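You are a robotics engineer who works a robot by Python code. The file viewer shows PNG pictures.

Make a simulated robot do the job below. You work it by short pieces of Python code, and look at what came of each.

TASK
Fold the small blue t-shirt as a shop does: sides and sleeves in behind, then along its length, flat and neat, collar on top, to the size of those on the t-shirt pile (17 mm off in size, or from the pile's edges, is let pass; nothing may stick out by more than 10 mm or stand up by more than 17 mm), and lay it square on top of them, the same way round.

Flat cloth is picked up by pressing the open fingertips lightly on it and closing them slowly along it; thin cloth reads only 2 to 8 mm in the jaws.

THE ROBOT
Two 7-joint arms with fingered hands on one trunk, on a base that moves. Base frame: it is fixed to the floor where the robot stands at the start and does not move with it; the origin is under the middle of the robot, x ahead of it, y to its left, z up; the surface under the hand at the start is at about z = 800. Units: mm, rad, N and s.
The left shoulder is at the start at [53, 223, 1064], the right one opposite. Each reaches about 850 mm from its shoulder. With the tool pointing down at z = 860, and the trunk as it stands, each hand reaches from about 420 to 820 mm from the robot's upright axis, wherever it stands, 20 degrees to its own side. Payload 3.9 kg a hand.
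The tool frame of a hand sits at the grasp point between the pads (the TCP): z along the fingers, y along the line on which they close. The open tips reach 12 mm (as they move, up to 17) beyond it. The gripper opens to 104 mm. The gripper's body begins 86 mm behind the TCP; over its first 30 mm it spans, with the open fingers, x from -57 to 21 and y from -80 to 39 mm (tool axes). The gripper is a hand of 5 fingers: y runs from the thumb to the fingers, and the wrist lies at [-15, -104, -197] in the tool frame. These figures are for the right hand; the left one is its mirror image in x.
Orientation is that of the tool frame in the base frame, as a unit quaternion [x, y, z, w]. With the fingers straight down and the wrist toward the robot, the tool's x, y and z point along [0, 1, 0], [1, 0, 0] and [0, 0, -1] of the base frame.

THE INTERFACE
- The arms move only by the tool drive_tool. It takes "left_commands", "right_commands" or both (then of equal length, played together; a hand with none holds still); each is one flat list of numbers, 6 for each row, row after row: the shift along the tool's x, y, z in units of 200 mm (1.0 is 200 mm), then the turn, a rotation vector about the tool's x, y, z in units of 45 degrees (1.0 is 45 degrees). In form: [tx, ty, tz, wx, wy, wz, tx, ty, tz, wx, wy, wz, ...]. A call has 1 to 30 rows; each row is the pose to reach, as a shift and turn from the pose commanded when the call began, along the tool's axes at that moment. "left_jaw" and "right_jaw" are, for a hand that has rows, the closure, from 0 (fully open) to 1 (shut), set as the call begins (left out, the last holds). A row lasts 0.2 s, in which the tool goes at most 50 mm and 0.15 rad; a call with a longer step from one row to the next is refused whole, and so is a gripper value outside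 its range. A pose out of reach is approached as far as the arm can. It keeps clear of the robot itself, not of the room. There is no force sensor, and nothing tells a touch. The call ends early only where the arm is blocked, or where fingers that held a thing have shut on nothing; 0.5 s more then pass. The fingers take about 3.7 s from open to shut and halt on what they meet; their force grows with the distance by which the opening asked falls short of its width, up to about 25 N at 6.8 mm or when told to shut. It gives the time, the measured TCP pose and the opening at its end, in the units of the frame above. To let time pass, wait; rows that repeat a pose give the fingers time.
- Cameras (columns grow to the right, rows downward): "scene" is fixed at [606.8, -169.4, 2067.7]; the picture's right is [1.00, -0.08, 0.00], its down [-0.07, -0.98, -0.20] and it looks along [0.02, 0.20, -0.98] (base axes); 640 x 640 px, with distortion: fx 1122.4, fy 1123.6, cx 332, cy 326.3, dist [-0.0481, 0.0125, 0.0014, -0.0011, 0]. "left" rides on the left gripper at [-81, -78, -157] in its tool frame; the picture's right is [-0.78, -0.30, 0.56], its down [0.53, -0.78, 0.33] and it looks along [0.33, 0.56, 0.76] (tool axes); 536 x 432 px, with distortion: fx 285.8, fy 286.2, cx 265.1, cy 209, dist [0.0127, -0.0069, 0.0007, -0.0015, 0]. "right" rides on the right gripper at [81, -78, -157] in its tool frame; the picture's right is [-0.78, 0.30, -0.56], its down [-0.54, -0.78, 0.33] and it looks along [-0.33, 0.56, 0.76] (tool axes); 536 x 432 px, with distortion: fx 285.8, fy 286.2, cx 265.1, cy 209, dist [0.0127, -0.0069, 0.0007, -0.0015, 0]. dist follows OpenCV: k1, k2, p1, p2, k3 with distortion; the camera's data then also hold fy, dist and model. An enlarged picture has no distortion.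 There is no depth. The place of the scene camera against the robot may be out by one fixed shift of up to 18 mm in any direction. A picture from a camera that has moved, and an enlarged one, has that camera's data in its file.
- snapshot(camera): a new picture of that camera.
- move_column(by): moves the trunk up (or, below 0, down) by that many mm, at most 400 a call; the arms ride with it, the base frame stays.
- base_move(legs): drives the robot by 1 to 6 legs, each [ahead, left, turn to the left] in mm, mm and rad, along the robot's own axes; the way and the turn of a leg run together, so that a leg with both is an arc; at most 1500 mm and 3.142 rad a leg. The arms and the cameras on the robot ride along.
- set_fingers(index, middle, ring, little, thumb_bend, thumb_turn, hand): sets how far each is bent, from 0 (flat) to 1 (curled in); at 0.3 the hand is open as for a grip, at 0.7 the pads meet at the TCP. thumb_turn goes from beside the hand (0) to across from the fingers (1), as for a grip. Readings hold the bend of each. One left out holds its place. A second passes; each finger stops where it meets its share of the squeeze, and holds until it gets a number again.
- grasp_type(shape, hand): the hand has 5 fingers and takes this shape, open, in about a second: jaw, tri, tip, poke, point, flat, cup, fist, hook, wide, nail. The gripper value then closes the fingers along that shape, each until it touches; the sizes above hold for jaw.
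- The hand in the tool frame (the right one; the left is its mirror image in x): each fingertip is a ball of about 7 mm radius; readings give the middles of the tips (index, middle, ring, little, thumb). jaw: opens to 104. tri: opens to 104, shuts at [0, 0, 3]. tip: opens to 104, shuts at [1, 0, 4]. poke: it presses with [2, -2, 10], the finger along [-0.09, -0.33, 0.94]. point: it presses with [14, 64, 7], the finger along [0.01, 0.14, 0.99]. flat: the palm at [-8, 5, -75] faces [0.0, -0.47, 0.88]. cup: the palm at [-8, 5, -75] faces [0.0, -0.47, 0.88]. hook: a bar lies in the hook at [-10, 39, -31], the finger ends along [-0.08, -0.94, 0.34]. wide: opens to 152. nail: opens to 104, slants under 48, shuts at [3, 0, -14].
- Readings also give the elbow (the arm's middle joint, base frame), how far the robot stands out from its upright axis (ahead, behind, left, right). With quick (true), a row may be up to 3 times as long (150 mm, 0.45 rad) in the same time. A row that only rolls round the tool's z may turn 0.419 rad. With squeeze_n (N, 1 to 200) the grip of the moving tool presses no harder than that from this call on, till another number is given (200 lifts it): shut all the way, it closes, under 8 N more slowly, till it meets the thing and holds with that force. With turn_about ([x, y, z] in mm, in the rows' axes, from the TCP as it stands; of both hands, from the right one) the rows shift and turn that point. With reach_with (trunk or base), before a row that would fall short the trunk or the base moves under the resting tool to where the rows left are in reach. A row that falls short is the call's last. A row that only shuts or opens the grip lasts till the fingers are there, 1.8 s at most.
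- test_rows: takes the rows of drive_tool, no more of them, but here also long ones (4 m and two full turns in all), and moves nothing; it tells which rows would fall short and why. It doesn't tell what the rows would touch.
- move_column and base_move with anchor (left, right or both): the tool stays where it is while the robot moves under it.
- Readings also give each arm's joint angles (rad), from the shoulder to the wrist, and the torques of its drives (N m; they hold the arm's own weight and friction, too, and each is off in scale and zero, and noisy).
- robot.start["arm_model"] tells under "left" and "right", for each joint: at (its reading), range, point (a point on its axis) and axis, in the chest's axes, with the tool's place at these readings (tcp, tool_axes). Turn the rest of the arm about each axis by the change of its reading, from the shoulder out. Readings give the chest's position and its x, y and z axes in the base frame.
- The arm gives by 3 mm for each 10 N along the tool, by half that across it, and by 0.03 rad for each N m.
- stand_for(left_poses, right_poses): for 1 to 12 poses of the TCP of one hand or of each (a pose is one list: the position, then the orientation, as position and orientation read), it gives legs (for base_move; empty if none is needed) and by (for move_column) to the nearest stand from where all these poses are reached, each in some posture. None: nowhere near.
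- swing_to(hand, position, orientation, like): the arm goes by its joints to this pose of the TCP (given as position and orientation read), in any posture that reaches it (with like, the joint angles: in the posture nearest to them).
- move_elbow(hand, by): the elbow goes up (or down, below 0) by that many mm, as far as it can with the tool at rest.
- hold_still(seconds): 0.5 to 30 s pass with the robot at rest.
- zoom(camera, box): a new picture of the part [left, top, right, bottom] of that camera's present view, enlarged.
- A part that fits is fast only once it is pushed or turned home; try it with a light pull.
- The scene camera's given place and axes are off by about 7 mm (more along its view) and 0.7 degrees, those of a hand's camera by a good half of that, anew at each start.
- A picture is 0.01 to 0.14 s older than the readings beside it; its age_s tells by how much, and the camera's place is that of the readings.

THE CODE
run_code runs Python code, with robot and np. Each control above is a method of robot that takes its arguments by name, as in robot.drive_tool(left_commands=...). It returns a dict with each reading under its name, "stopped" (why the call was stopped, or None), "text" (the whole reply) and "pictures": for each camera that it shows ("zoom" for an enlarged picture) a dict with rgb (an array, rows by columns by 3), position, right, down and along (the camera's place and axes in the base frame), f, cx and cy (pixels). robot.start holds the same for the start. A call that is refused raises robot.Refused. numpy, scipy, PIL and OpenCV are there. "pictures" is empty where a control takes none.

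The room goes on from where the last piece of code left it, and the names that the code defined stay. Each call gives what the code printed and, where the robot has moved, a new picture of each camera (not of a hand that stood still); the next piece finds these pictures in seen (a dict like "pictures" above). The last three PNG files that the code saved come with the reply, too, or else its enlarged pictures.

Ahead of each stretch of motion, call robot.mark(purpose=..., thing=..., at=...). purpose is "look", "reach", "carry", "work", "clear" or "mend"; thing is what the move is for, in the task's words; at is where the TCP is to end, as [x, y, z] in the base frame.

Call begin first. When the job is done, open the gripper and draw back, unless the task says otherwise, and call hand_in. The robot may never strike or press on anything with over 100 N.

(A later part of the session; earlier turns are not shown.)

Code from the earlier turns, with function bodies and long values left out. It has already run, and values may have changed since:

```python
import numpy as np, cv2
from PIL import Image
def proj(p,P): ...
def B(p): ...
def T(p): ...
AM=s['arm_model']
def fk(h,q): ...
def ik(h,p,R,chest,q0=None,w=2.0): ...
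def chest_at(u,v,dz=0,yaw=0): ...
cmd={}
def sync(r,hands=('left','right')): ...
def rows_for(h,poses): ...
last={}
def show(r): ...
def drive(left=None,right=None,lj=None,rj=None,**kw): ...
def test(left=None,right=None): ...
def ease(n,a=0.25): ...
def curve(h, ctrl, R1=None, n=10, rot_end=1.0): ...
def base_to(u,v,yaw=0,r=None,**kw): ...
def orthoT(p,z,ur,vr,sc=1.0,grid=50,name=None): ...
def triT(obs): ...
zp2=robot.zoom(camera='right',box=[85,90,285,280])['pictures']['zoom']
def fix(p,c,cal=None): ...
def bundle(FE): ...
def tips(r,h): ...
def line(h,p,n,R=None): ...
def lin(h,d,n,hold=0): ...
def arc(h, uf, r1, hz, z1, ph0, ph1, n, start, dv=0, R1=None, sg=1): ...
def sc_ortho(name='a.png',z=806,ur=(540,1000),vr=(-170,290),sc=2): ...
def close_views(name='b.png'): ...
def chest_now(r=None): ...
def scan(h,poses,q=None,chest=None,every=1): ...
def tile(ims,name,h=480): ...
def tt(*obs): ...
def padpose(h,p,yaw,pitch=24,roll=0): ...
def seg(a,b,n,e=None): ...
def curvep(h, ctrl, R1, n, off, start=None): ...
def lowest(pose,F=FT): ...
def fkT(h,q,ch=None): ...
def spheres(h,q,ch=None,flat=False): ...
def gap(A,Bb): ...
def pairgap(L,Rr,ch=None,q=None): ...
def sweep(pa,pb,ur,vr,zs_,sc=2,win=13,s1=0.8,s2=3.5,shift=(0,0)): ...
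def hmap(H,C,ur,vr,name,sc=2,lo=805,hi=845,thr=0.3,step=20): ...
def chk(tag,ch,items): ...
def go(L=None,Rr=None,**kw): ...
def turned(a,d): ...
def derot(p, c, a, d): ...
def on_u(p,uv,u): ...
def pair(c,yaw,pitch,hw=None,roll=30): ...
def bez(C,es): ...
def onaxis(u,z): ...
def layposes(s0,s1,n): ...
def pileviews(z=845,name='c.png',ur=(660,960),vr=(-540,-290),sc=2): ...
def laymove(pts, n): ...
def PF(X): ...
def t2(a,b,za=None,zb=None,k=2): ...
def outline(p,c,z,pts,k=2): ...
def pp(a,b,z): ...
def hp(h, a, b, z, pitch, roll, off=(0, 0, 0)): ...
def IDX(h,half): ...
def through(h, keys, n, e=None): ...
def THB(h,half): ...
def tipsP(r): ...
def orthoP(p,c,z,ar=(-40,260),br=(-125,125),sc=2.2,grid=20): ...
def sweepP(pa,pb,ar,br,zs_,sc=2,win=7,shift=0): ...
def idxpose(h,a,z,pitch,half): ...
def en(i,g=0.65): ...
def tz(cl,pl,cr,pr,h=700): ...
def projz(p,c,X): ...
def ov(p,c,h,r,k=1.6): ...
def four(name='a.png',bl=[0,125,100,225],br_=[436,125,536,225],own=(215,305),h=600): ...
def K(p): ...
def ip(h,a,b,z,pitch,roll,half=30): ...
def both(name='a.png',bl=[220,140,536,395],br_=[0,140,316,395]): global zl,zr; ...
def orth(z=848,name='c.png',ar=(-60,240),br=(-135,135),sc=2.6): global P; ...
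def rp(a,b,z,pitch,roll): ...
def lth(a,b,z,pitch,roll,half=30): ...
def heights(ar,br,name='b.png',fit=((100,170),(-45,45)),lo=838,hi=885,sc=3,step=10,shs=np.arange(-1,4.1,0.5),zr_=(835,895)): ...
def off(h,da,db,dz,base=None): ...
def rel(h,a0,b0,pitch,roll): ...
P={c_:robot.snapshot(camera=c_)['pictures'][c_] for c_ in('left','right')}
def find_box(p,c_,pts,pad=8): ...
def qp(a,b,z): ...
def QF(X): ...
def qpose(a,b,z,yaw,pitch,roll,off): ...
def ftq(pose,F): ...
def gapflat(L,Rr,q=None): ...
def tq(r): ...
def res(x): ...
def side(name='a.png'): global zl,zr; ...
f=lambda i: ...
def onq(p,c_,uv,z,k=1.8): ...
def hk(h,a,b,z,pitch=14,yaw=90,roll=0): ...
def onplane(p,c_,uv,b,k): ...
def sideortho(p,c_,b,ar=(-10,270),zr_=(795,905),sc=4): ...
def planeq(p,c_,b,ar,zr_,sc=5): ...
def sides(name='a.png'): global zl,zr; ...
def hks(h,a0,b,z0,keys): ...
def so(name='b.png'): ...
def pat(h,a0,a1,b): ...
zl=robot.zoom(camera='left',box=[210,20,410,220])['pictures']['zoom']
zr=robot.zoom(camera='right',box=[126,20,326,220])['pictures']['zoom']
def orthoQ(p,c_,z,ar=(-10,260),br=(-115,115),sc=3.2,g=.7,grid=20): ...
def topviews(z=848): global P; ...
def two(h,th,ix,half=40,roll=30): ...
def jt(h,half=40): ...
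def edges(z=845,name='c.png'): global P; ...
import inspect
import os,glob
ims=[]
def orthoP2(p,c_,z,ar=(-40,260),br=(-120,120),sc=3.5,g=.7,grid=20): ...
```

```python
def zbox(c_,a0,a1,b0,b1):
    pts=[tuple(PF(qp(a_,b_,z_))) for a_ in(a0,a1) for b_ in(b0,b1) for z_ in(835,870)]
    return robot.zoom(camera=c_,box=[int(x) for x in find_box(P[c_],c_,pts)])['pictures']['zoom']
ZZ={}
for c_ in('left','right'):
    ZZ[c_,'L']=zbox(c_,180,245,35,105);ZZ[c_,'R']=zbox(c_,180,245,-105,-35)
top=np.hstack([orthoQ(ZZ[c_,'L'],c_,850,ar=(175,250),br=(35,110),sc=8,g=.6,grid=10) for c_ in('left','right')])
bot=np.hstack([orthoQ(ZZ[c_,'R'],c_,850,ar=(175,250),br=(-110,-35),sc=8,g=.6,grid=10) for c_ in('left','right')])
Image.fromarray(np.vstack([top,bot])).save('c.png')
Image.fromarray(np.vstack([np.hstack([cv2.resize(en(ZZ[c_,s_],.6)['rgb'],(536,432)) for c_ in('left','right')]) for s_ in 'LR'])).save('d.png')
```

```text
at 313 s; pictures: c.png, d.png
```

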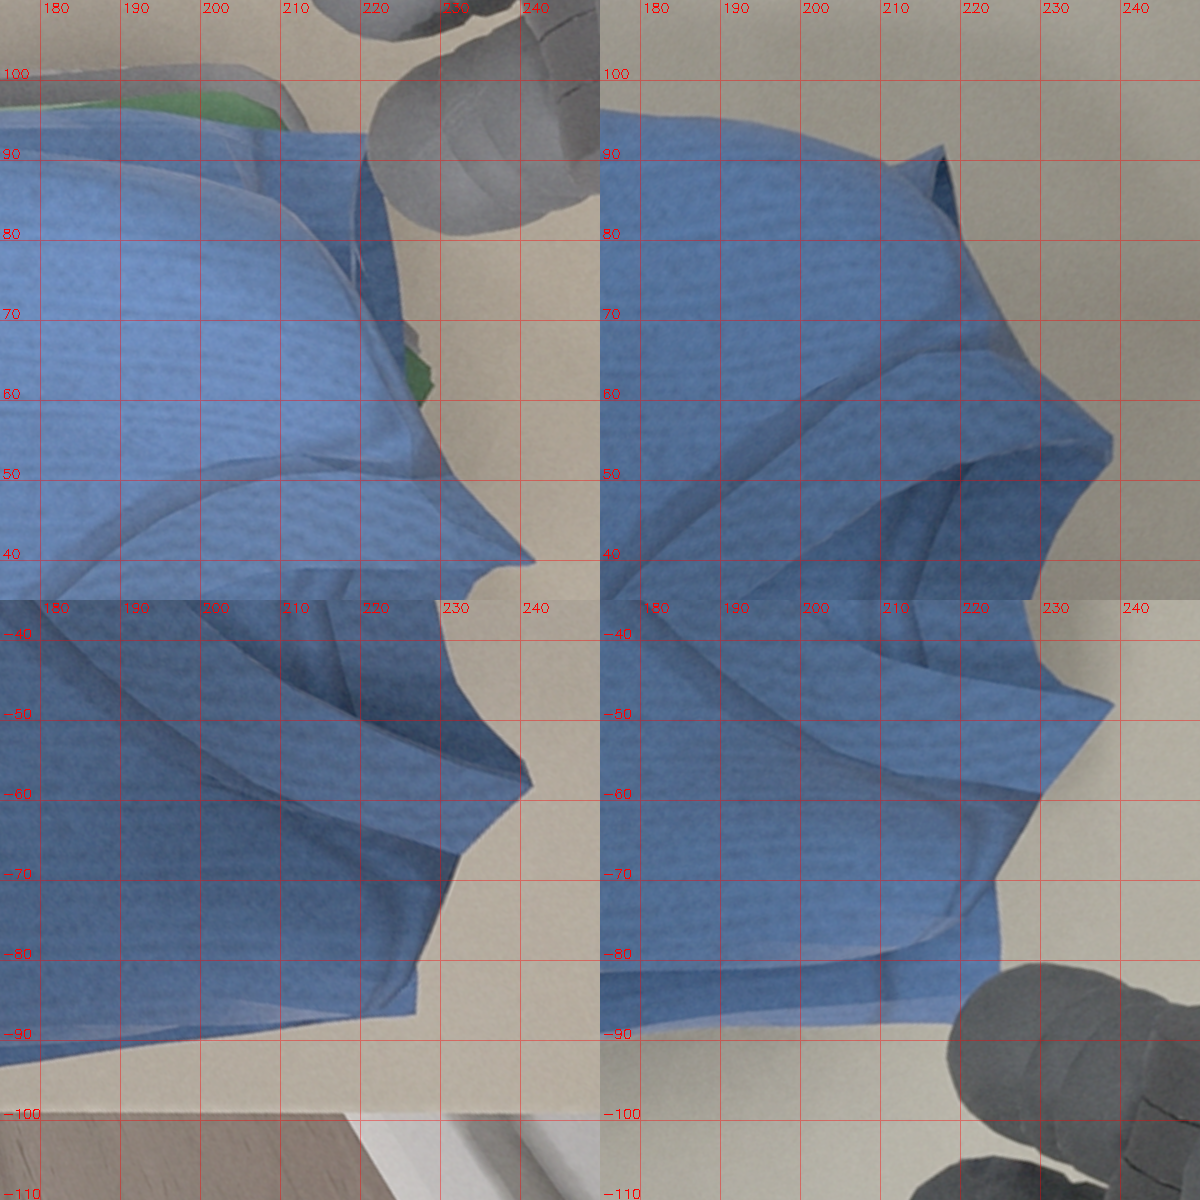

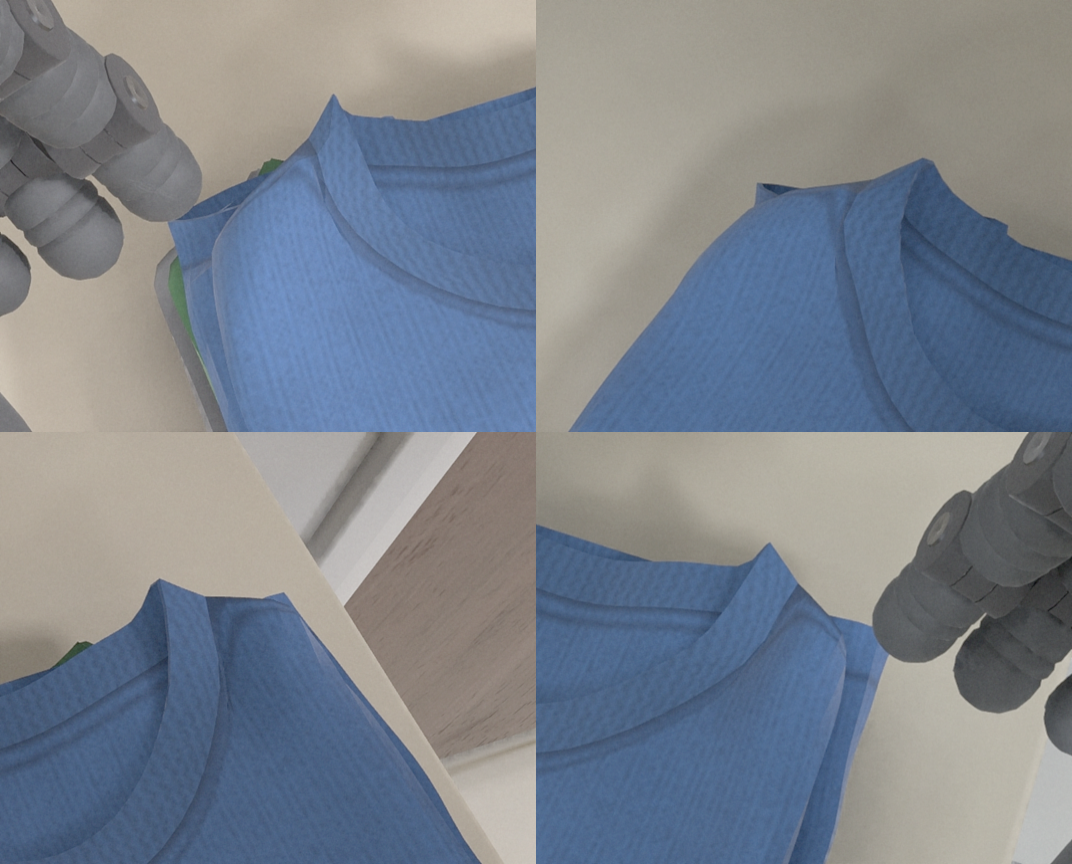

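```python
L1=two('left',(134,117,895),(234,107,897),half=50);R1=two('right',(137,-113,895),(237,-103,899),half=50)
L2=two('left',(132,113,848),(232,102,850),half=50);R2=two('right',(135,-109,848),(235,-98,852),half=50)
robot.mark(purpose='reach',thing='small blue t-shirt: hem corners',at=[float(x) for x in R2[0]])
Lp=through('left',[L1,L2],11);Rp=through('right',[R1,R2],11)
pairgap(Lp,Rp)
print(ftq(L2,jt('left',50)),ftq(R2,jt('right',50)))
r=go(Lp,Rp,lj=0.173,rj=0.173);print(r['stopped'],tq(r))
def corners(z=850):
    global P
    P={c_:robot.snapshot(camera=c_)['pictures'][c_] for c_ in('left','right')}
    ZZ['l']=zbox('left',150,245,40,115);ZZ['r']=zbox('right',150,245,-115,-40)
    Image.fromarray(np.vstack([orthoQ(ZZ['l'],'left',z,ar=(100,255),br=(45,120),sc=7,g=.6,grid=10),orthoQ(ZZ['r'],'right',z,ar=(100,255),br=(-120,-45),sc=7,g=.55,grid=10)])).save('c.png')
    Image.fromarray(np.hstack([cv2.resize(en(ZZ[c_],.6)['rgb'],(670,540)) for c_ in'lr'])).save('d.png');print([np.round(QF(T(P[c_]['position']))) for c_ in P])
corners()
```

```text
gap [185 188 193 196 199 200 199 198 194 191 189] err 0.0 margins 0.56 0.77 [ 1.91  0.51 -2.01  1.73  0.97 -0.61  1.79] [ 1.54  1.06 -1.5   1.68  1.51 -0.67  0.7 ]
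[[232, 102, 850], [233, 117, 841], [234, 133, 836], [235, 155, 843], [132, 113, 848]] [[235, -98, 852], [236, -113, 843], [238, -129, 838], [238, -151, 845], [135, -109, 848]]
t 315.3 stopped None
  left T [ 829.7 -301.8  850.1] off cmd [ 0.3 -0.1 -0.1] rot off [-0.2  0.  -0.1] w 87.4 q [1.92, 0.508, -2.007, 1.744, 0.963, -0.62, 1.806]
  right T [ 829.9 -521.3  851.1] off cmd [ 0.2 -0.4 -0.1] rot off [-0.1  0.1  0.4] w 84.4 q [1.529, 1.065, -1.484, 1.691, 1.492, -0.682, 0.723]
None {'left': [[232, 102, 850], [233, 117, 841], [234, 133, 836], [233, 152, 842], [131, 113, 847]], 'right': [[236, -98, 851], [236, -113, 844], [236, -129, 839], [236, -149, 844], [135, -108, 847]]}
[array([ 105.,  123., 1026.]), array([ 105., -121., 1026.])]
at 315 s; pictures: scene, right, left, c.png, d.png
```

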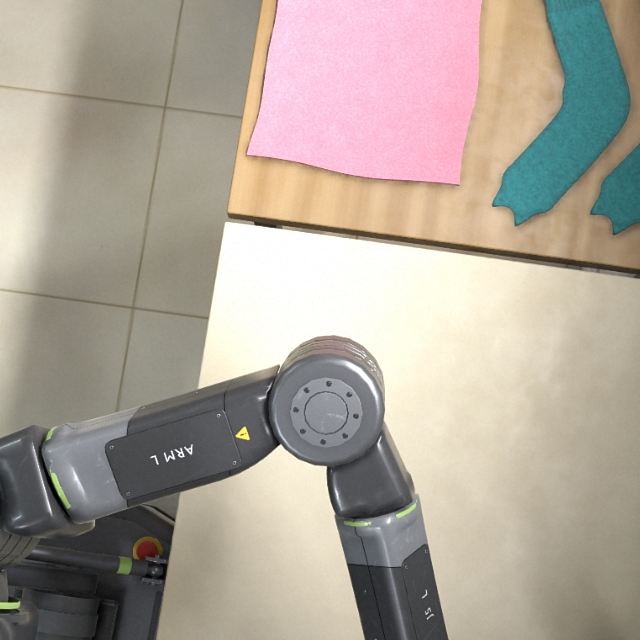

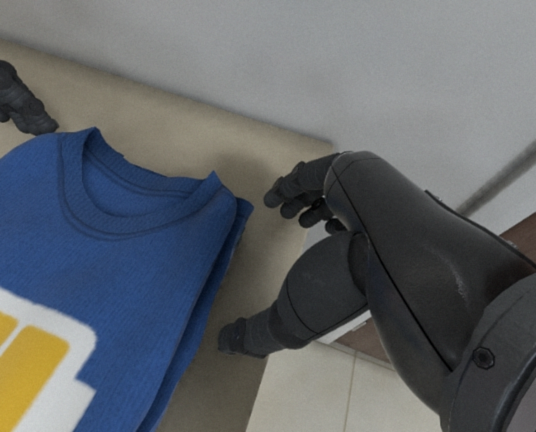

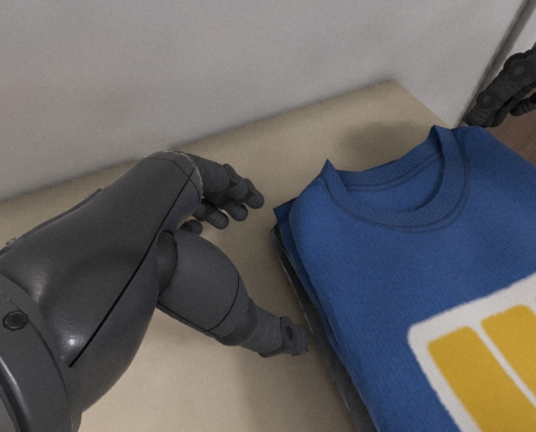

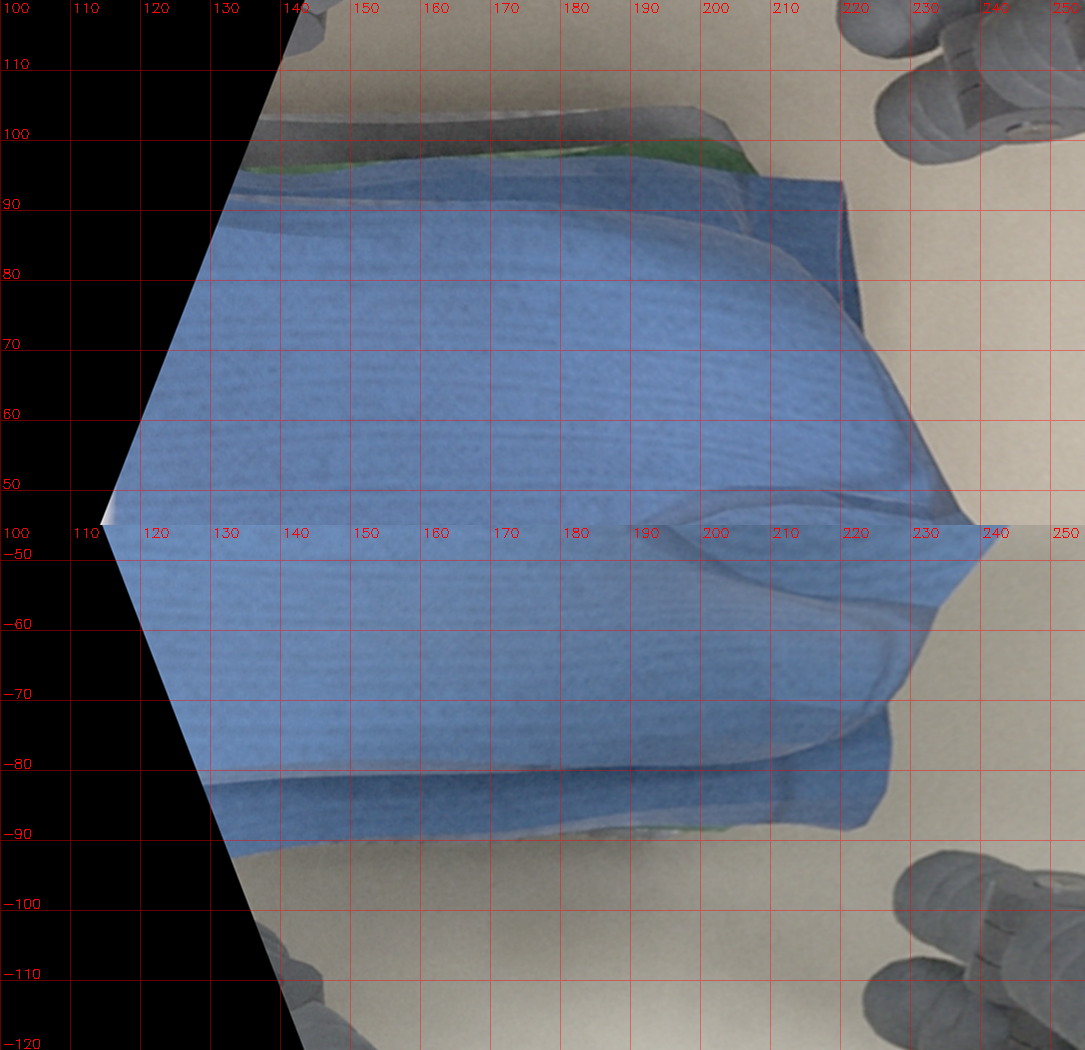

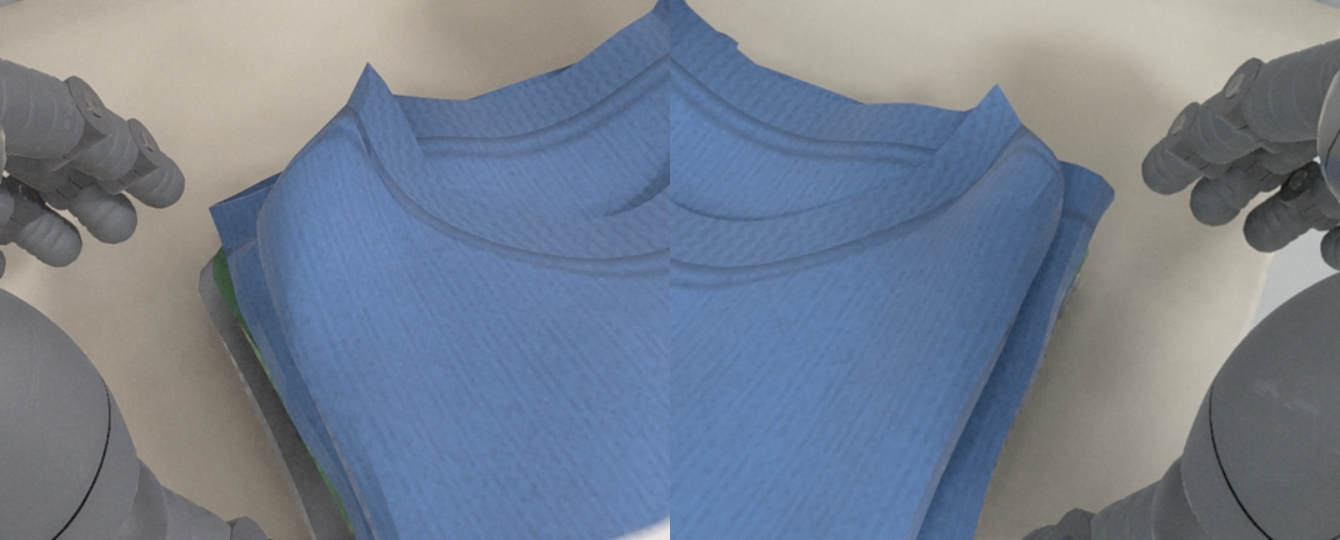

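```python
L2=two('left',(116,105,848),(214,84.5,849),half=50);R2=two('right',(117,-87,848.5),(217,-80,853),half=50)
robot.mark(purpose='work',thing='small blue t-shirt: tuck the hem corners in',at=[float(x) for x in R2[0]])
Lp=seg(cmd['left'],L2,7);Rp=seg(cmd['right'],R2,7)
pairgap(Lp,Rp)
print(ftq(L2,jt('left',50)),ftq(R2,jt('right',50)))
r=go(Lp,Rp);print(r['stopped'],tq(r))
corners()
```

```text
gap [187 181 175 169 163 158 155] err 0.0 margins 0.54 0.70 [ 1.94  0.49 -2.03  1.74  1.05 -0.55  1.69] [ 1.53  1.08 -1.5   1.81  1.32 -0.68  0.94]
[[214, 84, 849], [216, 99, 840], [220, 115, 835], [222, 137, 843], [116, 105, 848]] [[217, -80, 853], [217, -95, 844], [219, -111, 839], [218, -133, 846], [117, -87, 849]]
t 317.4 stopped None
  left T [ 813.  -313.9  850.5] off cmd [0.3 0.3 0.8] rot off [-0.2  0.2 -0. ] w 88.0 q [1.95, 0.489, -2.044, 1.751, 1.042, -0.548, 1.71]
  right T [ 812.3 -501.   851.7] off cmd [ 0.4 -0.3 -0.2] rot off [ 0.2  0.  -0.2] w 84.5 q [1.524, 1.082, -1.492, 1.808, 1.33, -0.681, 0.923]
None {'left': [[214, 85, 850], [217, 99, 841], [219, 115, 836], [220, 135, 842], [115, 106, 848]], 'right': [[218, -80, 852], [218, -95, 845], [218, -110, 840], [217, -130, 845], [116, -88, 848]]}
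[array([  91.,  117., 1027.]), array([  85.,  -99., 1026.])]
at 317 s; pictures: scene, right, left, c.png, d.png
```

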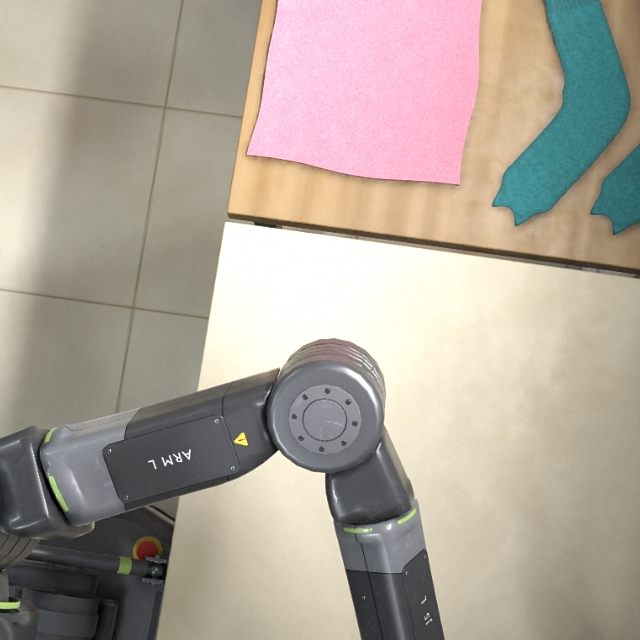

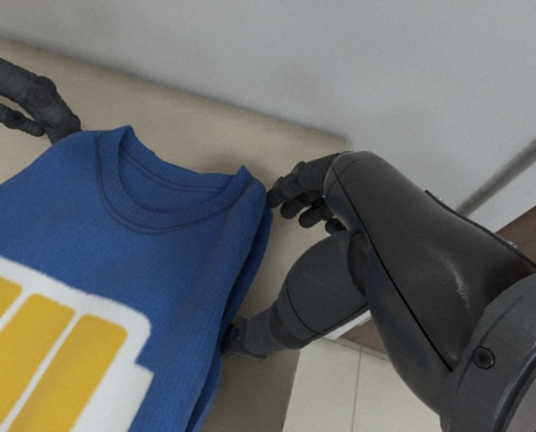

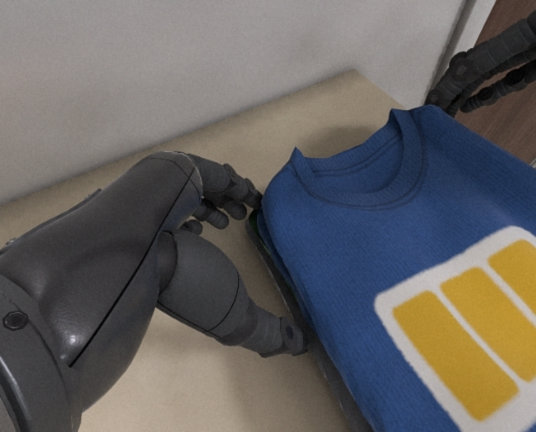

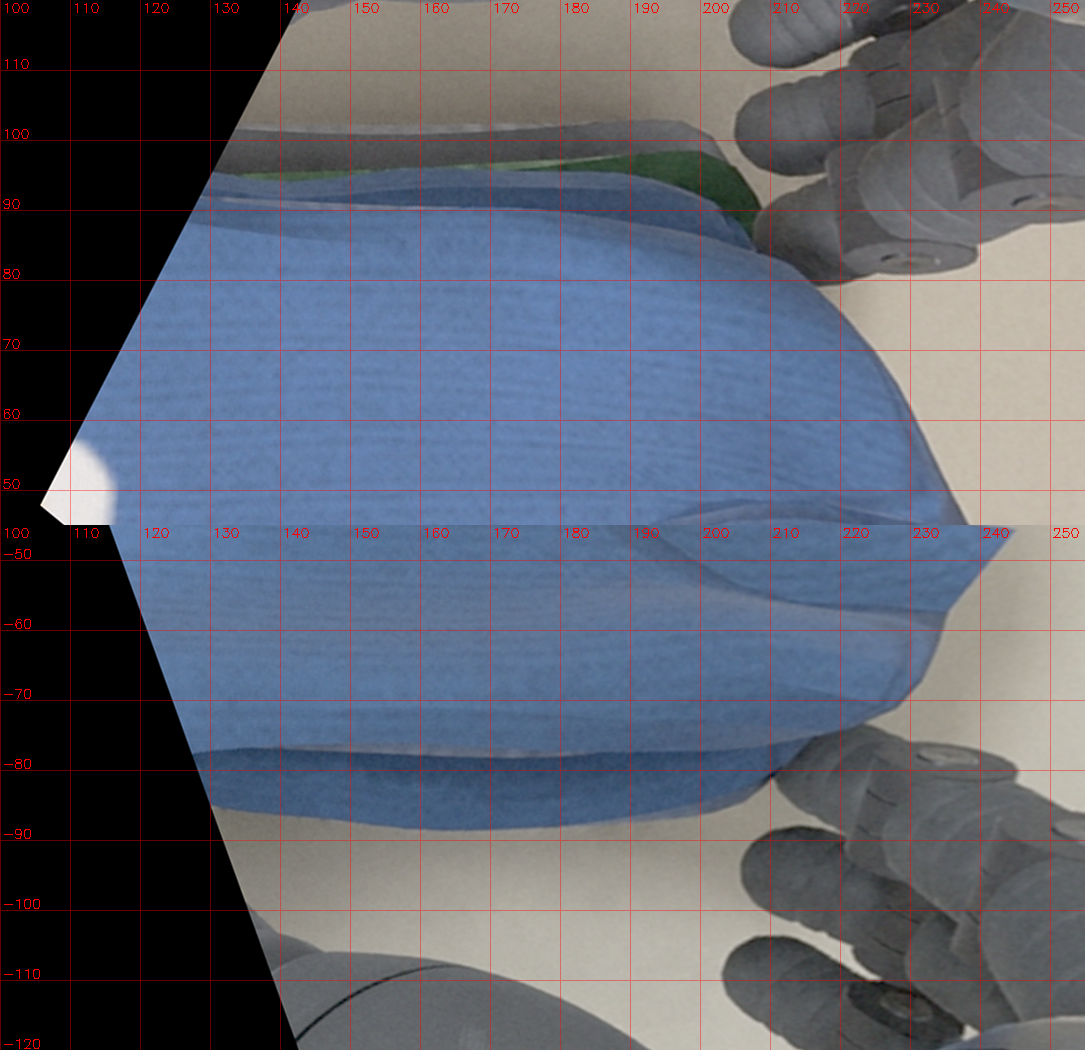

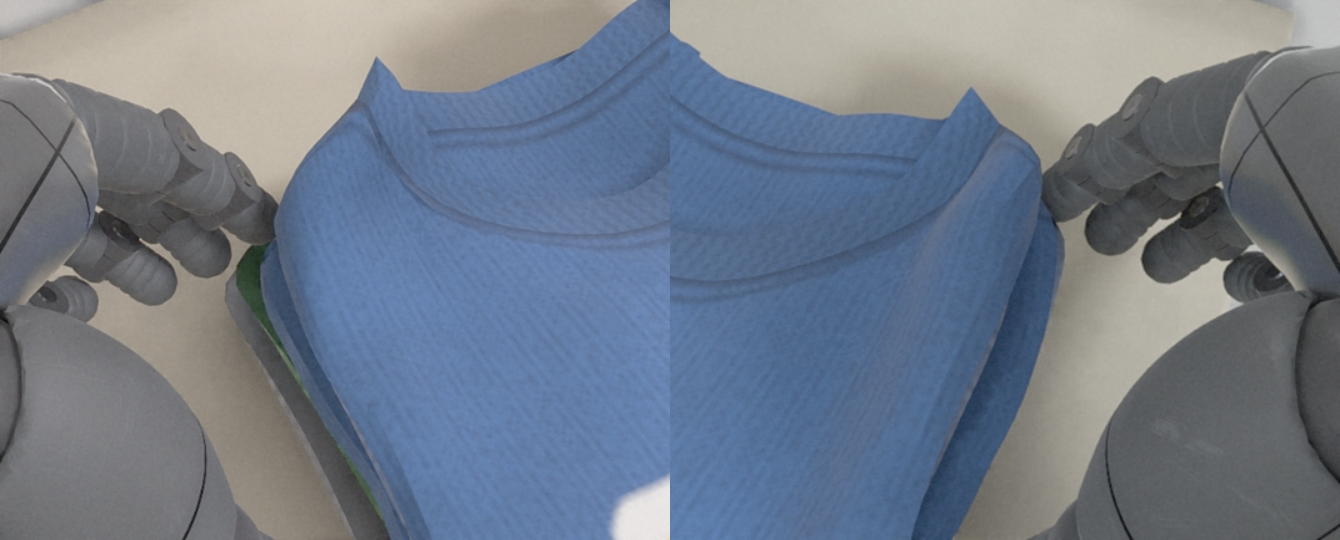

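```python
L2=two('left',(131,117,854),(230,104,856),half=50);R2=two('right',(134,-111,854),(234,-100,857),half=50)
robot.mark(purpose='clear',thing='small blue t-shirt',at=[float(x) for x in R2[0]])
Lp=seg(cmd['left'],L2,6);Rp=seg(cmd['right'],R2,6)
r=go(Lp,Rp);print(r['stopped'],tq(r))
corners()
edges(name='b.png')
```

```text
t 319.1 stopped None
  left T [ 828.1 -298.7  856.3] off cmd [ 0.  -0.1  0.1] rot off [-0.3 -0.2  0.1] w 87.5 q [1.941, 0.52, -2.025, 1.749, 0.998, -0.586, 1.768]
  right T [ 828.8 -522.6  856.5] off cmd [ 0.1  0.3 -0.2] rot off [ 0.1 -0.   0.1] w 83.5 q [1.555, 1.066, -1.503, 1.686, 1.525, -0.695, 0.703]
None {'left': [[230, 104, 857], [231, 119, 848], [233, 134, 843], [232, 154, 848], [129, 117, 853]], 'right': [[234, -99, 856], [235, -114, 849], [235, -130, 844], [235, -150, 849], [133, -110, 854]]}
[array([ 103.,  128., 1032.]), array([ 106., -122., 1032.])]
[array([ 103.,  128., 1032.]), array([ 106., -122., 1032.])]
at 319 s; pictures: scene, right, left, c.png, d.png, b.png
```

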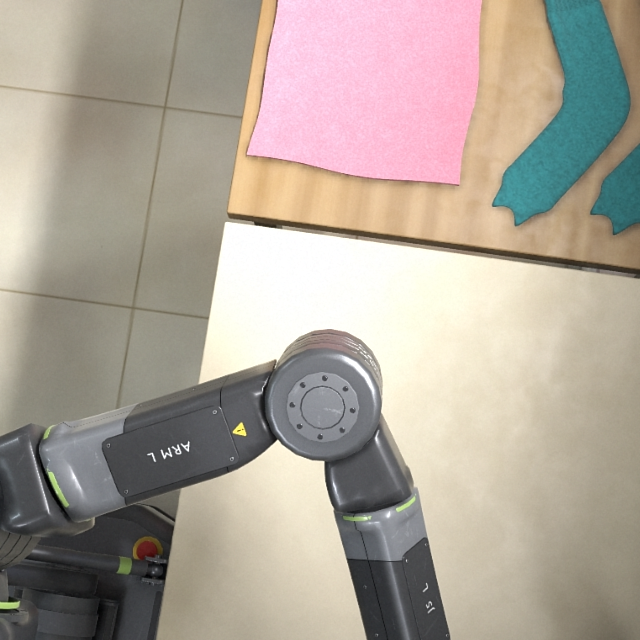

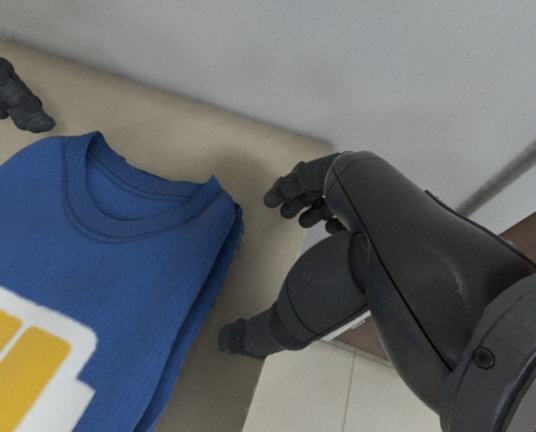

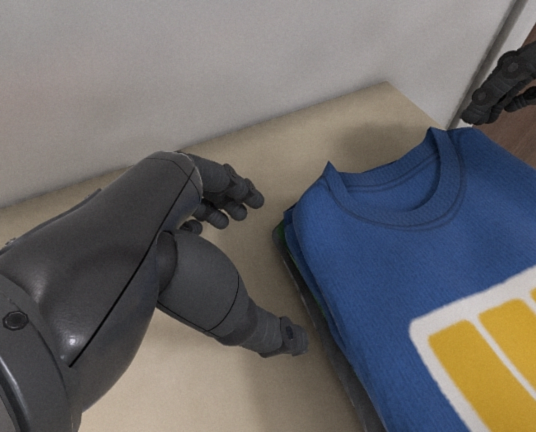

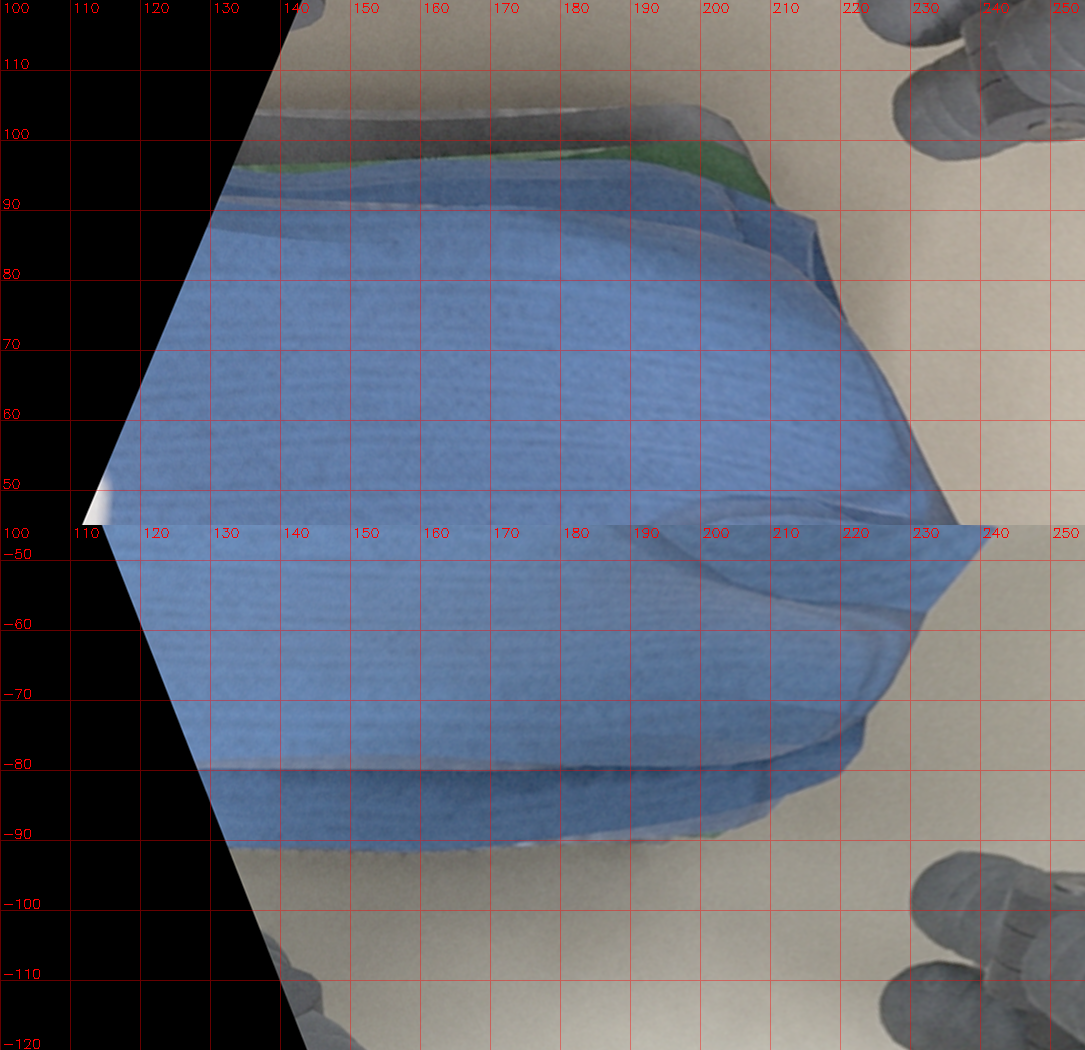

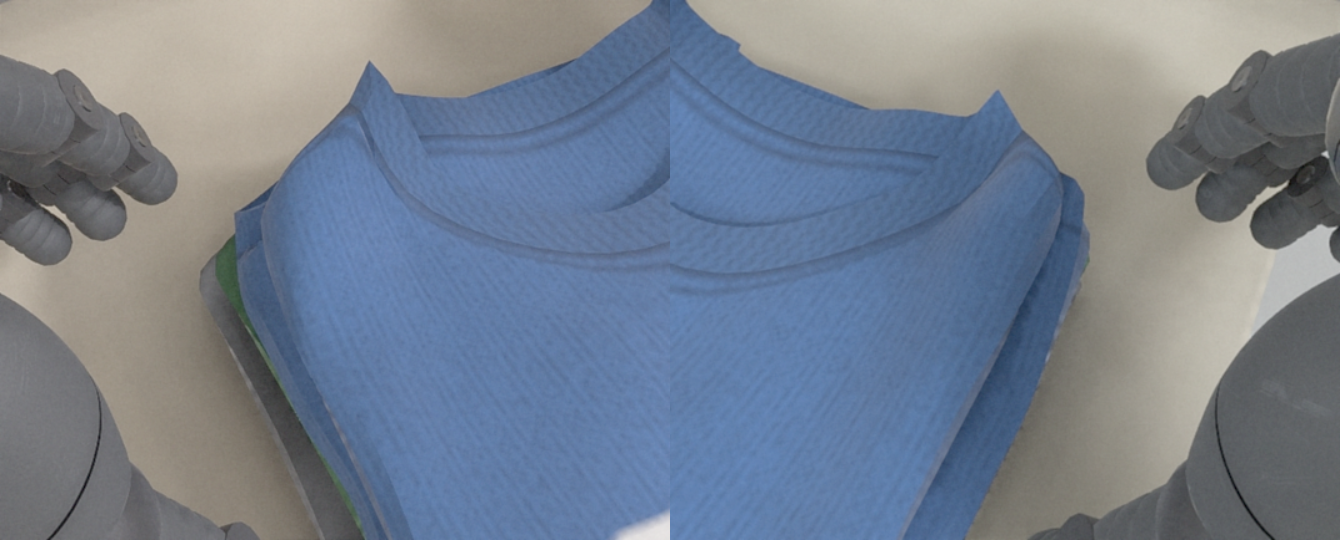

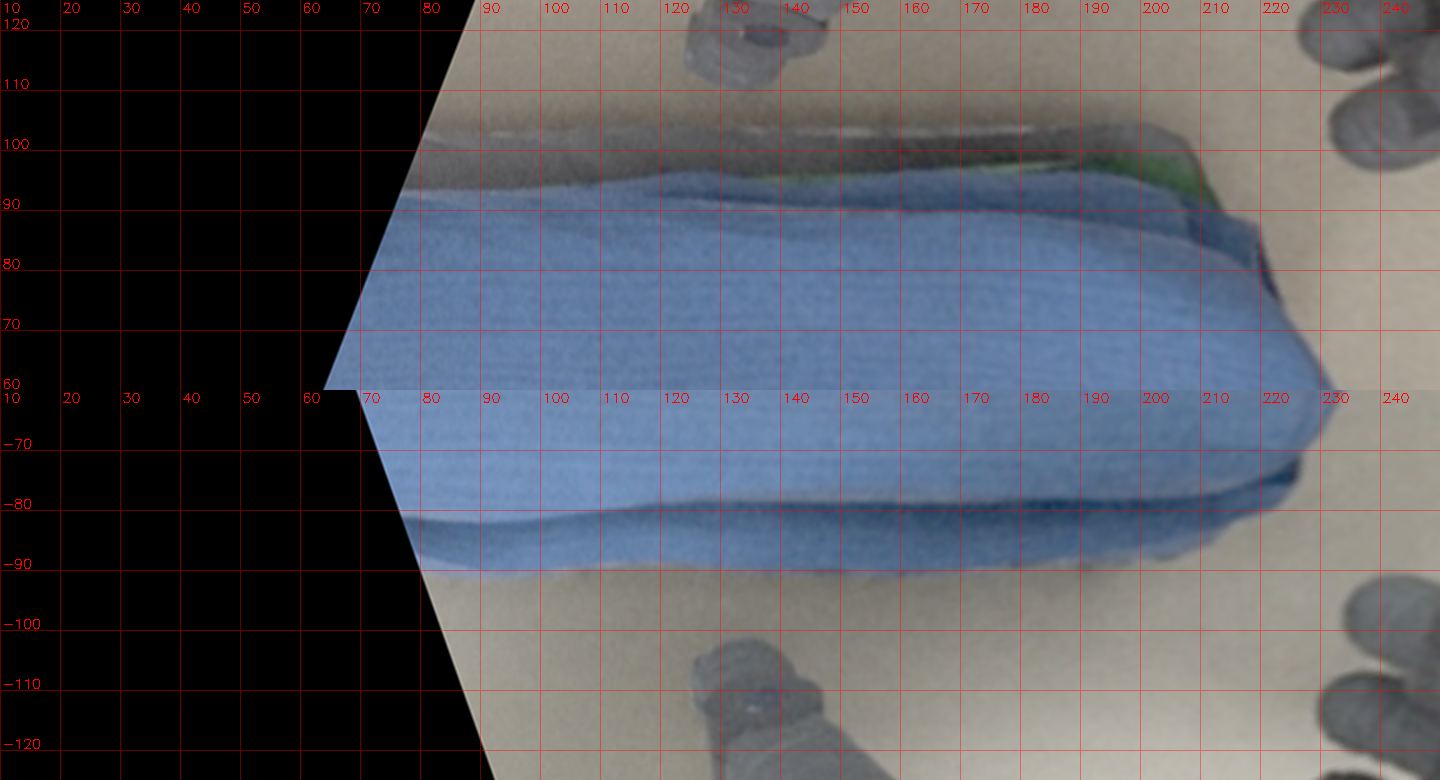

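```python
L1=two('left',(129,121,851),(224,95,850),half=50,roll=24)
L2=two('left',(117,118,850),(209,79.5,849.5),half=50,roll=19)
robot.mark(purpose='work',thing='small blue t-shirt: tuck the left hem corner in',at=[float(x) for x in L2[0]])
Lp=through('left',[L1,L2],8)
pairgap(Lp,[cmd['right']]*len(Lp))
print(ftq(L1,jt('left',50)),ftq(L2,jt('left',50)))
r=go(Lp,None);print(r['stopped'],tq(r))
corners()
```

```text
gap [193 191 189 186 183 180 177 176] err 0.0 margins 0.47 0.83 [ 2.02  0.41 -2.1   1.68  1.32 -0.56  1.28] [ 1.55  1.06 -1.5   1.68  1.53 -0.69  0.69]
[[225, 95, 850], [228, 110, 843], [232, 127, 840], [236, 147, 849], [128, 121, 851]] [[209, 79, 849], [214, 95, 844], [221, 111, 842], [227, 129, 853], [117, 118, 850]]
t 321.2 stopped None
  left T [ 811.1 -310.7  851.9] off cmd [-0.3 -0.   0.2] rot off [-0.  -0.1 -0.3] w 87.8 q [2.042, 0.41, -2.115, 1.686, 1.323, -0.545, 1.306]
  right T [ 828.9 -523.6  856.3] off cmd [ 0.2 -0.7 -0.4] rot off [0.1 0.1 0.1] w 83.5 q [1.555, 1.068, -1.501, 1.686, 1.525, -0.695, 0.702]
None {'left': [[208, 79, 850], [215, 94, 843], [220, 110, 842], [224, 128, 851], [115, 119, 850]], 'right': [[235, -100, 856], [235, -115, 848], [235, -131, 843], [235, -151, 849], [133, -111, 854]]}
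[array([  84.,  102., 1027.]), array([ 105., -123., 1032.])]
at 321 s; pictures: scene, left, c.png, d.png
```

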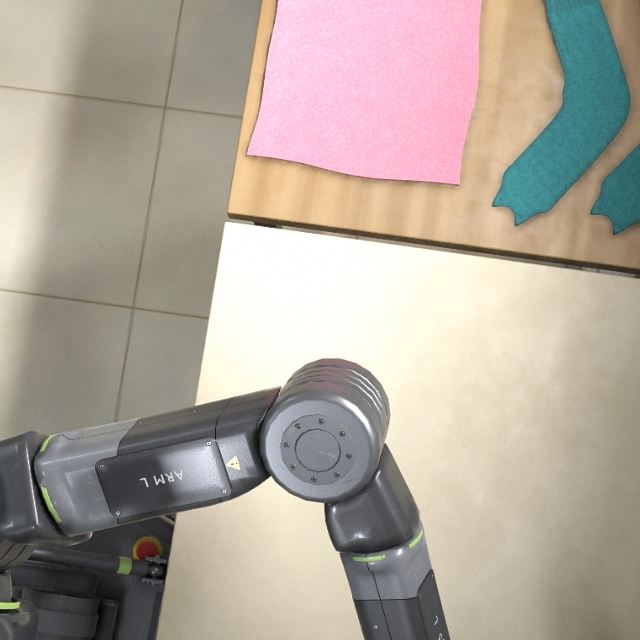

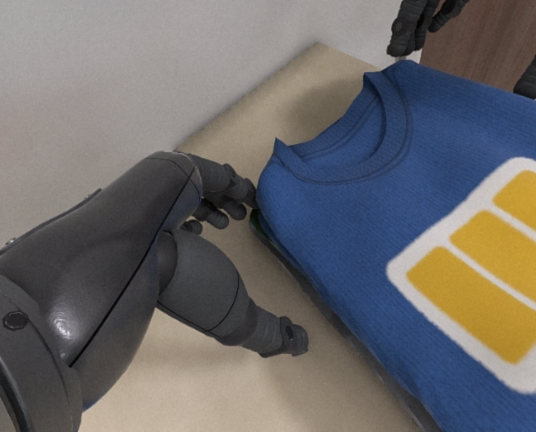

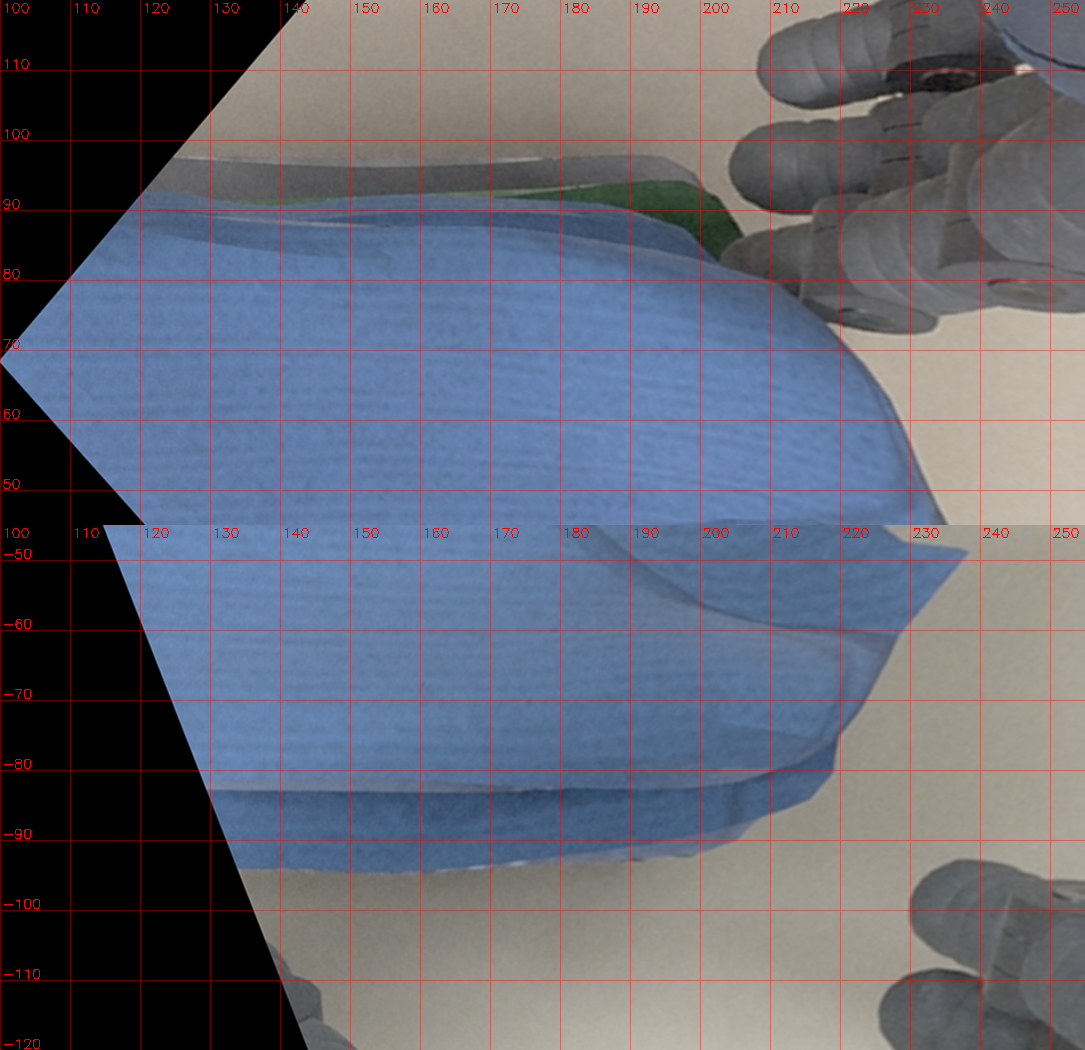

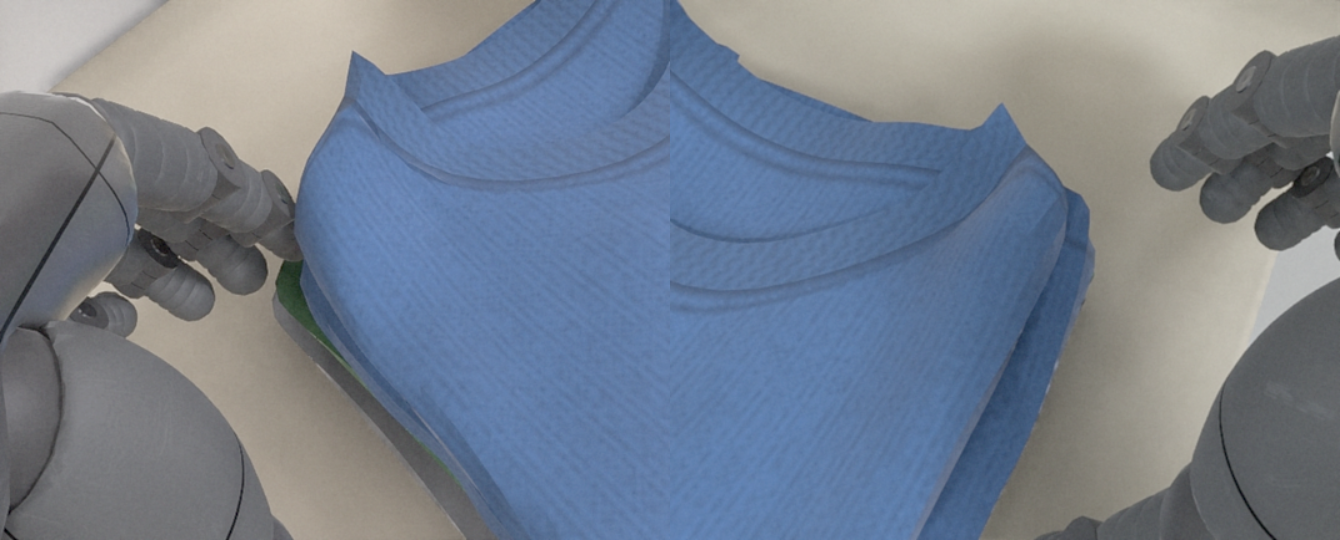

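```python
TH=(0,-59.5,2)
def thp(h,a,b,z,yaw=30,pitch=26,roll=25):
    s_=1 if h=='left' else -1
    return qpose(a,b,z,s_*yaw,pitch,-s_*roll,TH)
print(last['r']['left_elbow'],last['r']['right_elbow'],T(last['r']['left_elbow']),T(last['r']['right_elbow']),T(last['r']['chest position']))
for yaw,pitch,roll in[(30,26,25),(20,30,25),(35,20,25),(10,35,20),(0,38,15)]:
    Lq=thp('left',-15,62,821,yaw,pitch,roll);Rq=thp('right',-15,-58,821,yaw,pitch,roll)
    print(yaw,pitch,roll,ftq(Lq,jt('left',59.5)))
    a_,b_=pairgap(seg(cmd['left'],Lq,10),seg(cmd['right'],Rq,10))
```

```text
[610.0, -75.0, 1157.0] [297.0, -863.0, 1041.0] [ 612.78971705   47.05063953 1157.        ] [ 461.71882361 -787.26979361 1041.        ] [ 269.51303046 -280.76799393 1073.1       ]
30 26 25 [[80, 110, 874], [76, 125, 867], [69, 141, 865], [54, 156, 872], [-15, 62, 821]]
gap [168 152 128 103  77  50  23  -1 -14 -17] err 31.3 margins 0.03 0.03 [ 1.89 -0.08 -2.09  2.17  0.68 -1.98  2.9 ] [ 2.01  0.76 -2.54  2.48 -0.   -1.6   2.69]
20 30 25 [[83, 91, 881], [82, 107, 875], [78, 124, 872], [66, 142, 880], [-15, 62, 821]]
gap [169 155 134 112  89  65  40  18   4  -1] err 28.1 margins 0.03 0.03 [ 1.8   0.02 -2.08  2.23  0.39 -1.98  2.68] [ 1.97  0.96 -2.54  2.48 -0.29 -1.4   2.51]
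35 20 25 [[80, 121, 863], [73, 135, 856], [65, 150, 853], [50, 165, 861], [-15, 62, 821]]
gap [168 151 128 103  78  51  25   0 -14 -18] err 27.2 margins 0.03 0.03 [ 1.84 -0.02 -2.01  2.15  0.74 -1.98  2.9 ] [ 2.1   0.72 -2.54  2.48  0.21 -1.55  2.77]
10 35 20 [[82, 73, 890], [83, 89, 885], [81, 106, 884], [71, 125, 892], [-15, 62, 821]]
gap [169 154 133 110  87  64  39  17   4  -1] err 25.6 margins 0.04 0.03 [ 1.74  0.06 -2.06  2.25  0.2  -1.96  2.44] [ 1.94  1.02 -2.54  2.48 -0.44 -1.31  2.38]
0 38 15 [[79, 56, 894], [82, 72, 890], [83, 90, 891], [74, 108, 900], [-15, 62, 821]]
gap [169 154 133 111  89  67  44  22  11   6] err 21.3 margins 0.12 0.03 [ 1.71  0.11 -2.06  2.26  0.07 -1.89  2.27] [ 1.95  1.08 -2.54  2.48 -0.54 -1.18  2.27]
at 321 s; pictures: none, as the robot has not moved
```

```python
for yaw,pitch,roll,bl_,br_ in[(22,12,32,68,-66),(20,5,35,70,-68),(18,0,35,72,-70),(18,0,42,72,-70),(20,-5,40,72,-70)]:
    Lq=thp('left',-12,bl_,821,yaw,pitch,roll);Rq=thp('right',-12,br_,821,yaw,pitch,roll)
    print(yaw,pitch,roll,ftq(Lq,jt('left',59.5)))
    a_,b_=pairgap(seg(cmd['left'],Lq,10),seg(cmd['right'],Rq,10))
    ch=chest_now();print('  elbows',np.round(T(fkT('left',a_,ch)[2][3])),np.round(T(fkT('right',b_,ch)[2][3])))
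print(np.round(AM['left']['range'],2).tolist())
```

```text
22 12 32 [[98, 106, 847], [94, 120, 838], [90, 136, 833], [80, 155, 839], [-12, 68, 821]]
gap [172 164 153 141 128 115 102  87  77  72] err 0.0 margins 0.25 0.03 [ 1.69  0.29 -1.93  2.27  0.37 -1.69  2.63] [ 1.18  1.32 -1.45  2.48  0.18 -1.03  2.04]
  elbows [ 623.  132. 1052.] [ 530. -730. 1019.]
20 5 35 [[101, 105, 833], [97, 118, 823], [93, 134, 817], [84, 154, 822], [-12, 70, 821]]
gap [174 168 161 154 146 138 130 121 115 112] err 0.0 margins 0.25 0.10 [ 1.66  0.4  -1.89  2.27  0.38 -1.52  2.61] [ 1.22  1.36 -1.45  2.41  0.37 -0.86  1.98]
  elbows [ 608.  163. 1045.] [ 522. -734. 1028.]
18 0 35 [[103, 103, 823], [99, 116, 813], [95, 132, 807], [87, 153, 812], [-12, 72, 821]]
gap [174 170 164 158 152 146 140 134 130 128] err 0.0 margins 0.27 0.16 [ 1.7   0.44 -1.9   2.25  0.46 -1.38  2.6 ] [ 1.28  1.36 -1.48  2.36  0.56 -0.8   1.87]
  elbows [ 601.  175. 1055.] [ 525. -734. 1032.]
18 0 42 [[103, 103, 824], [99, 115, 812], [95, 130, 804], [87, 151, 806], [-12, 72, 821]]
gap [176 175 174 173 166 159 151 144 139 136] err 0.0 margins 0.24 0.18 [ 1.56  0.52 -1.85  2.28  0.28 -1.35  2.61] [ 1.19  1.41 -1.45  2.33  0.47 -0.62  1.97]
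  elbows [ 583.  196. 1018.] [ 509. -740. 1033.]
20 -5 40 [[102, 107, 813], [96, 119, 802], [91, 134, 794], [83, 155, 798], [-12, 72, 821]]
gap [175 174 172 170 167 160 153 146 141 138] err 0.0 margins 0.26 0.19 [ 1.63  0.5  -1.87  2.25  0.42 -1.31  2.65] [ 1.26  1.38 -1.48  2.32  0.63 -0.7   1.91]
  elbows [ 589.  192. 1037.] [ 517. -737. 1034.]
[[-1.15, 2.97], [-0.4, 2.57], [-2.57, 2.57], [0.03, 2.51], [-2.86, 2.86], [-2.01, 2.01], [-3.0, 3.0]]
at 321 s; pictures: none, as the robot has not moved
```

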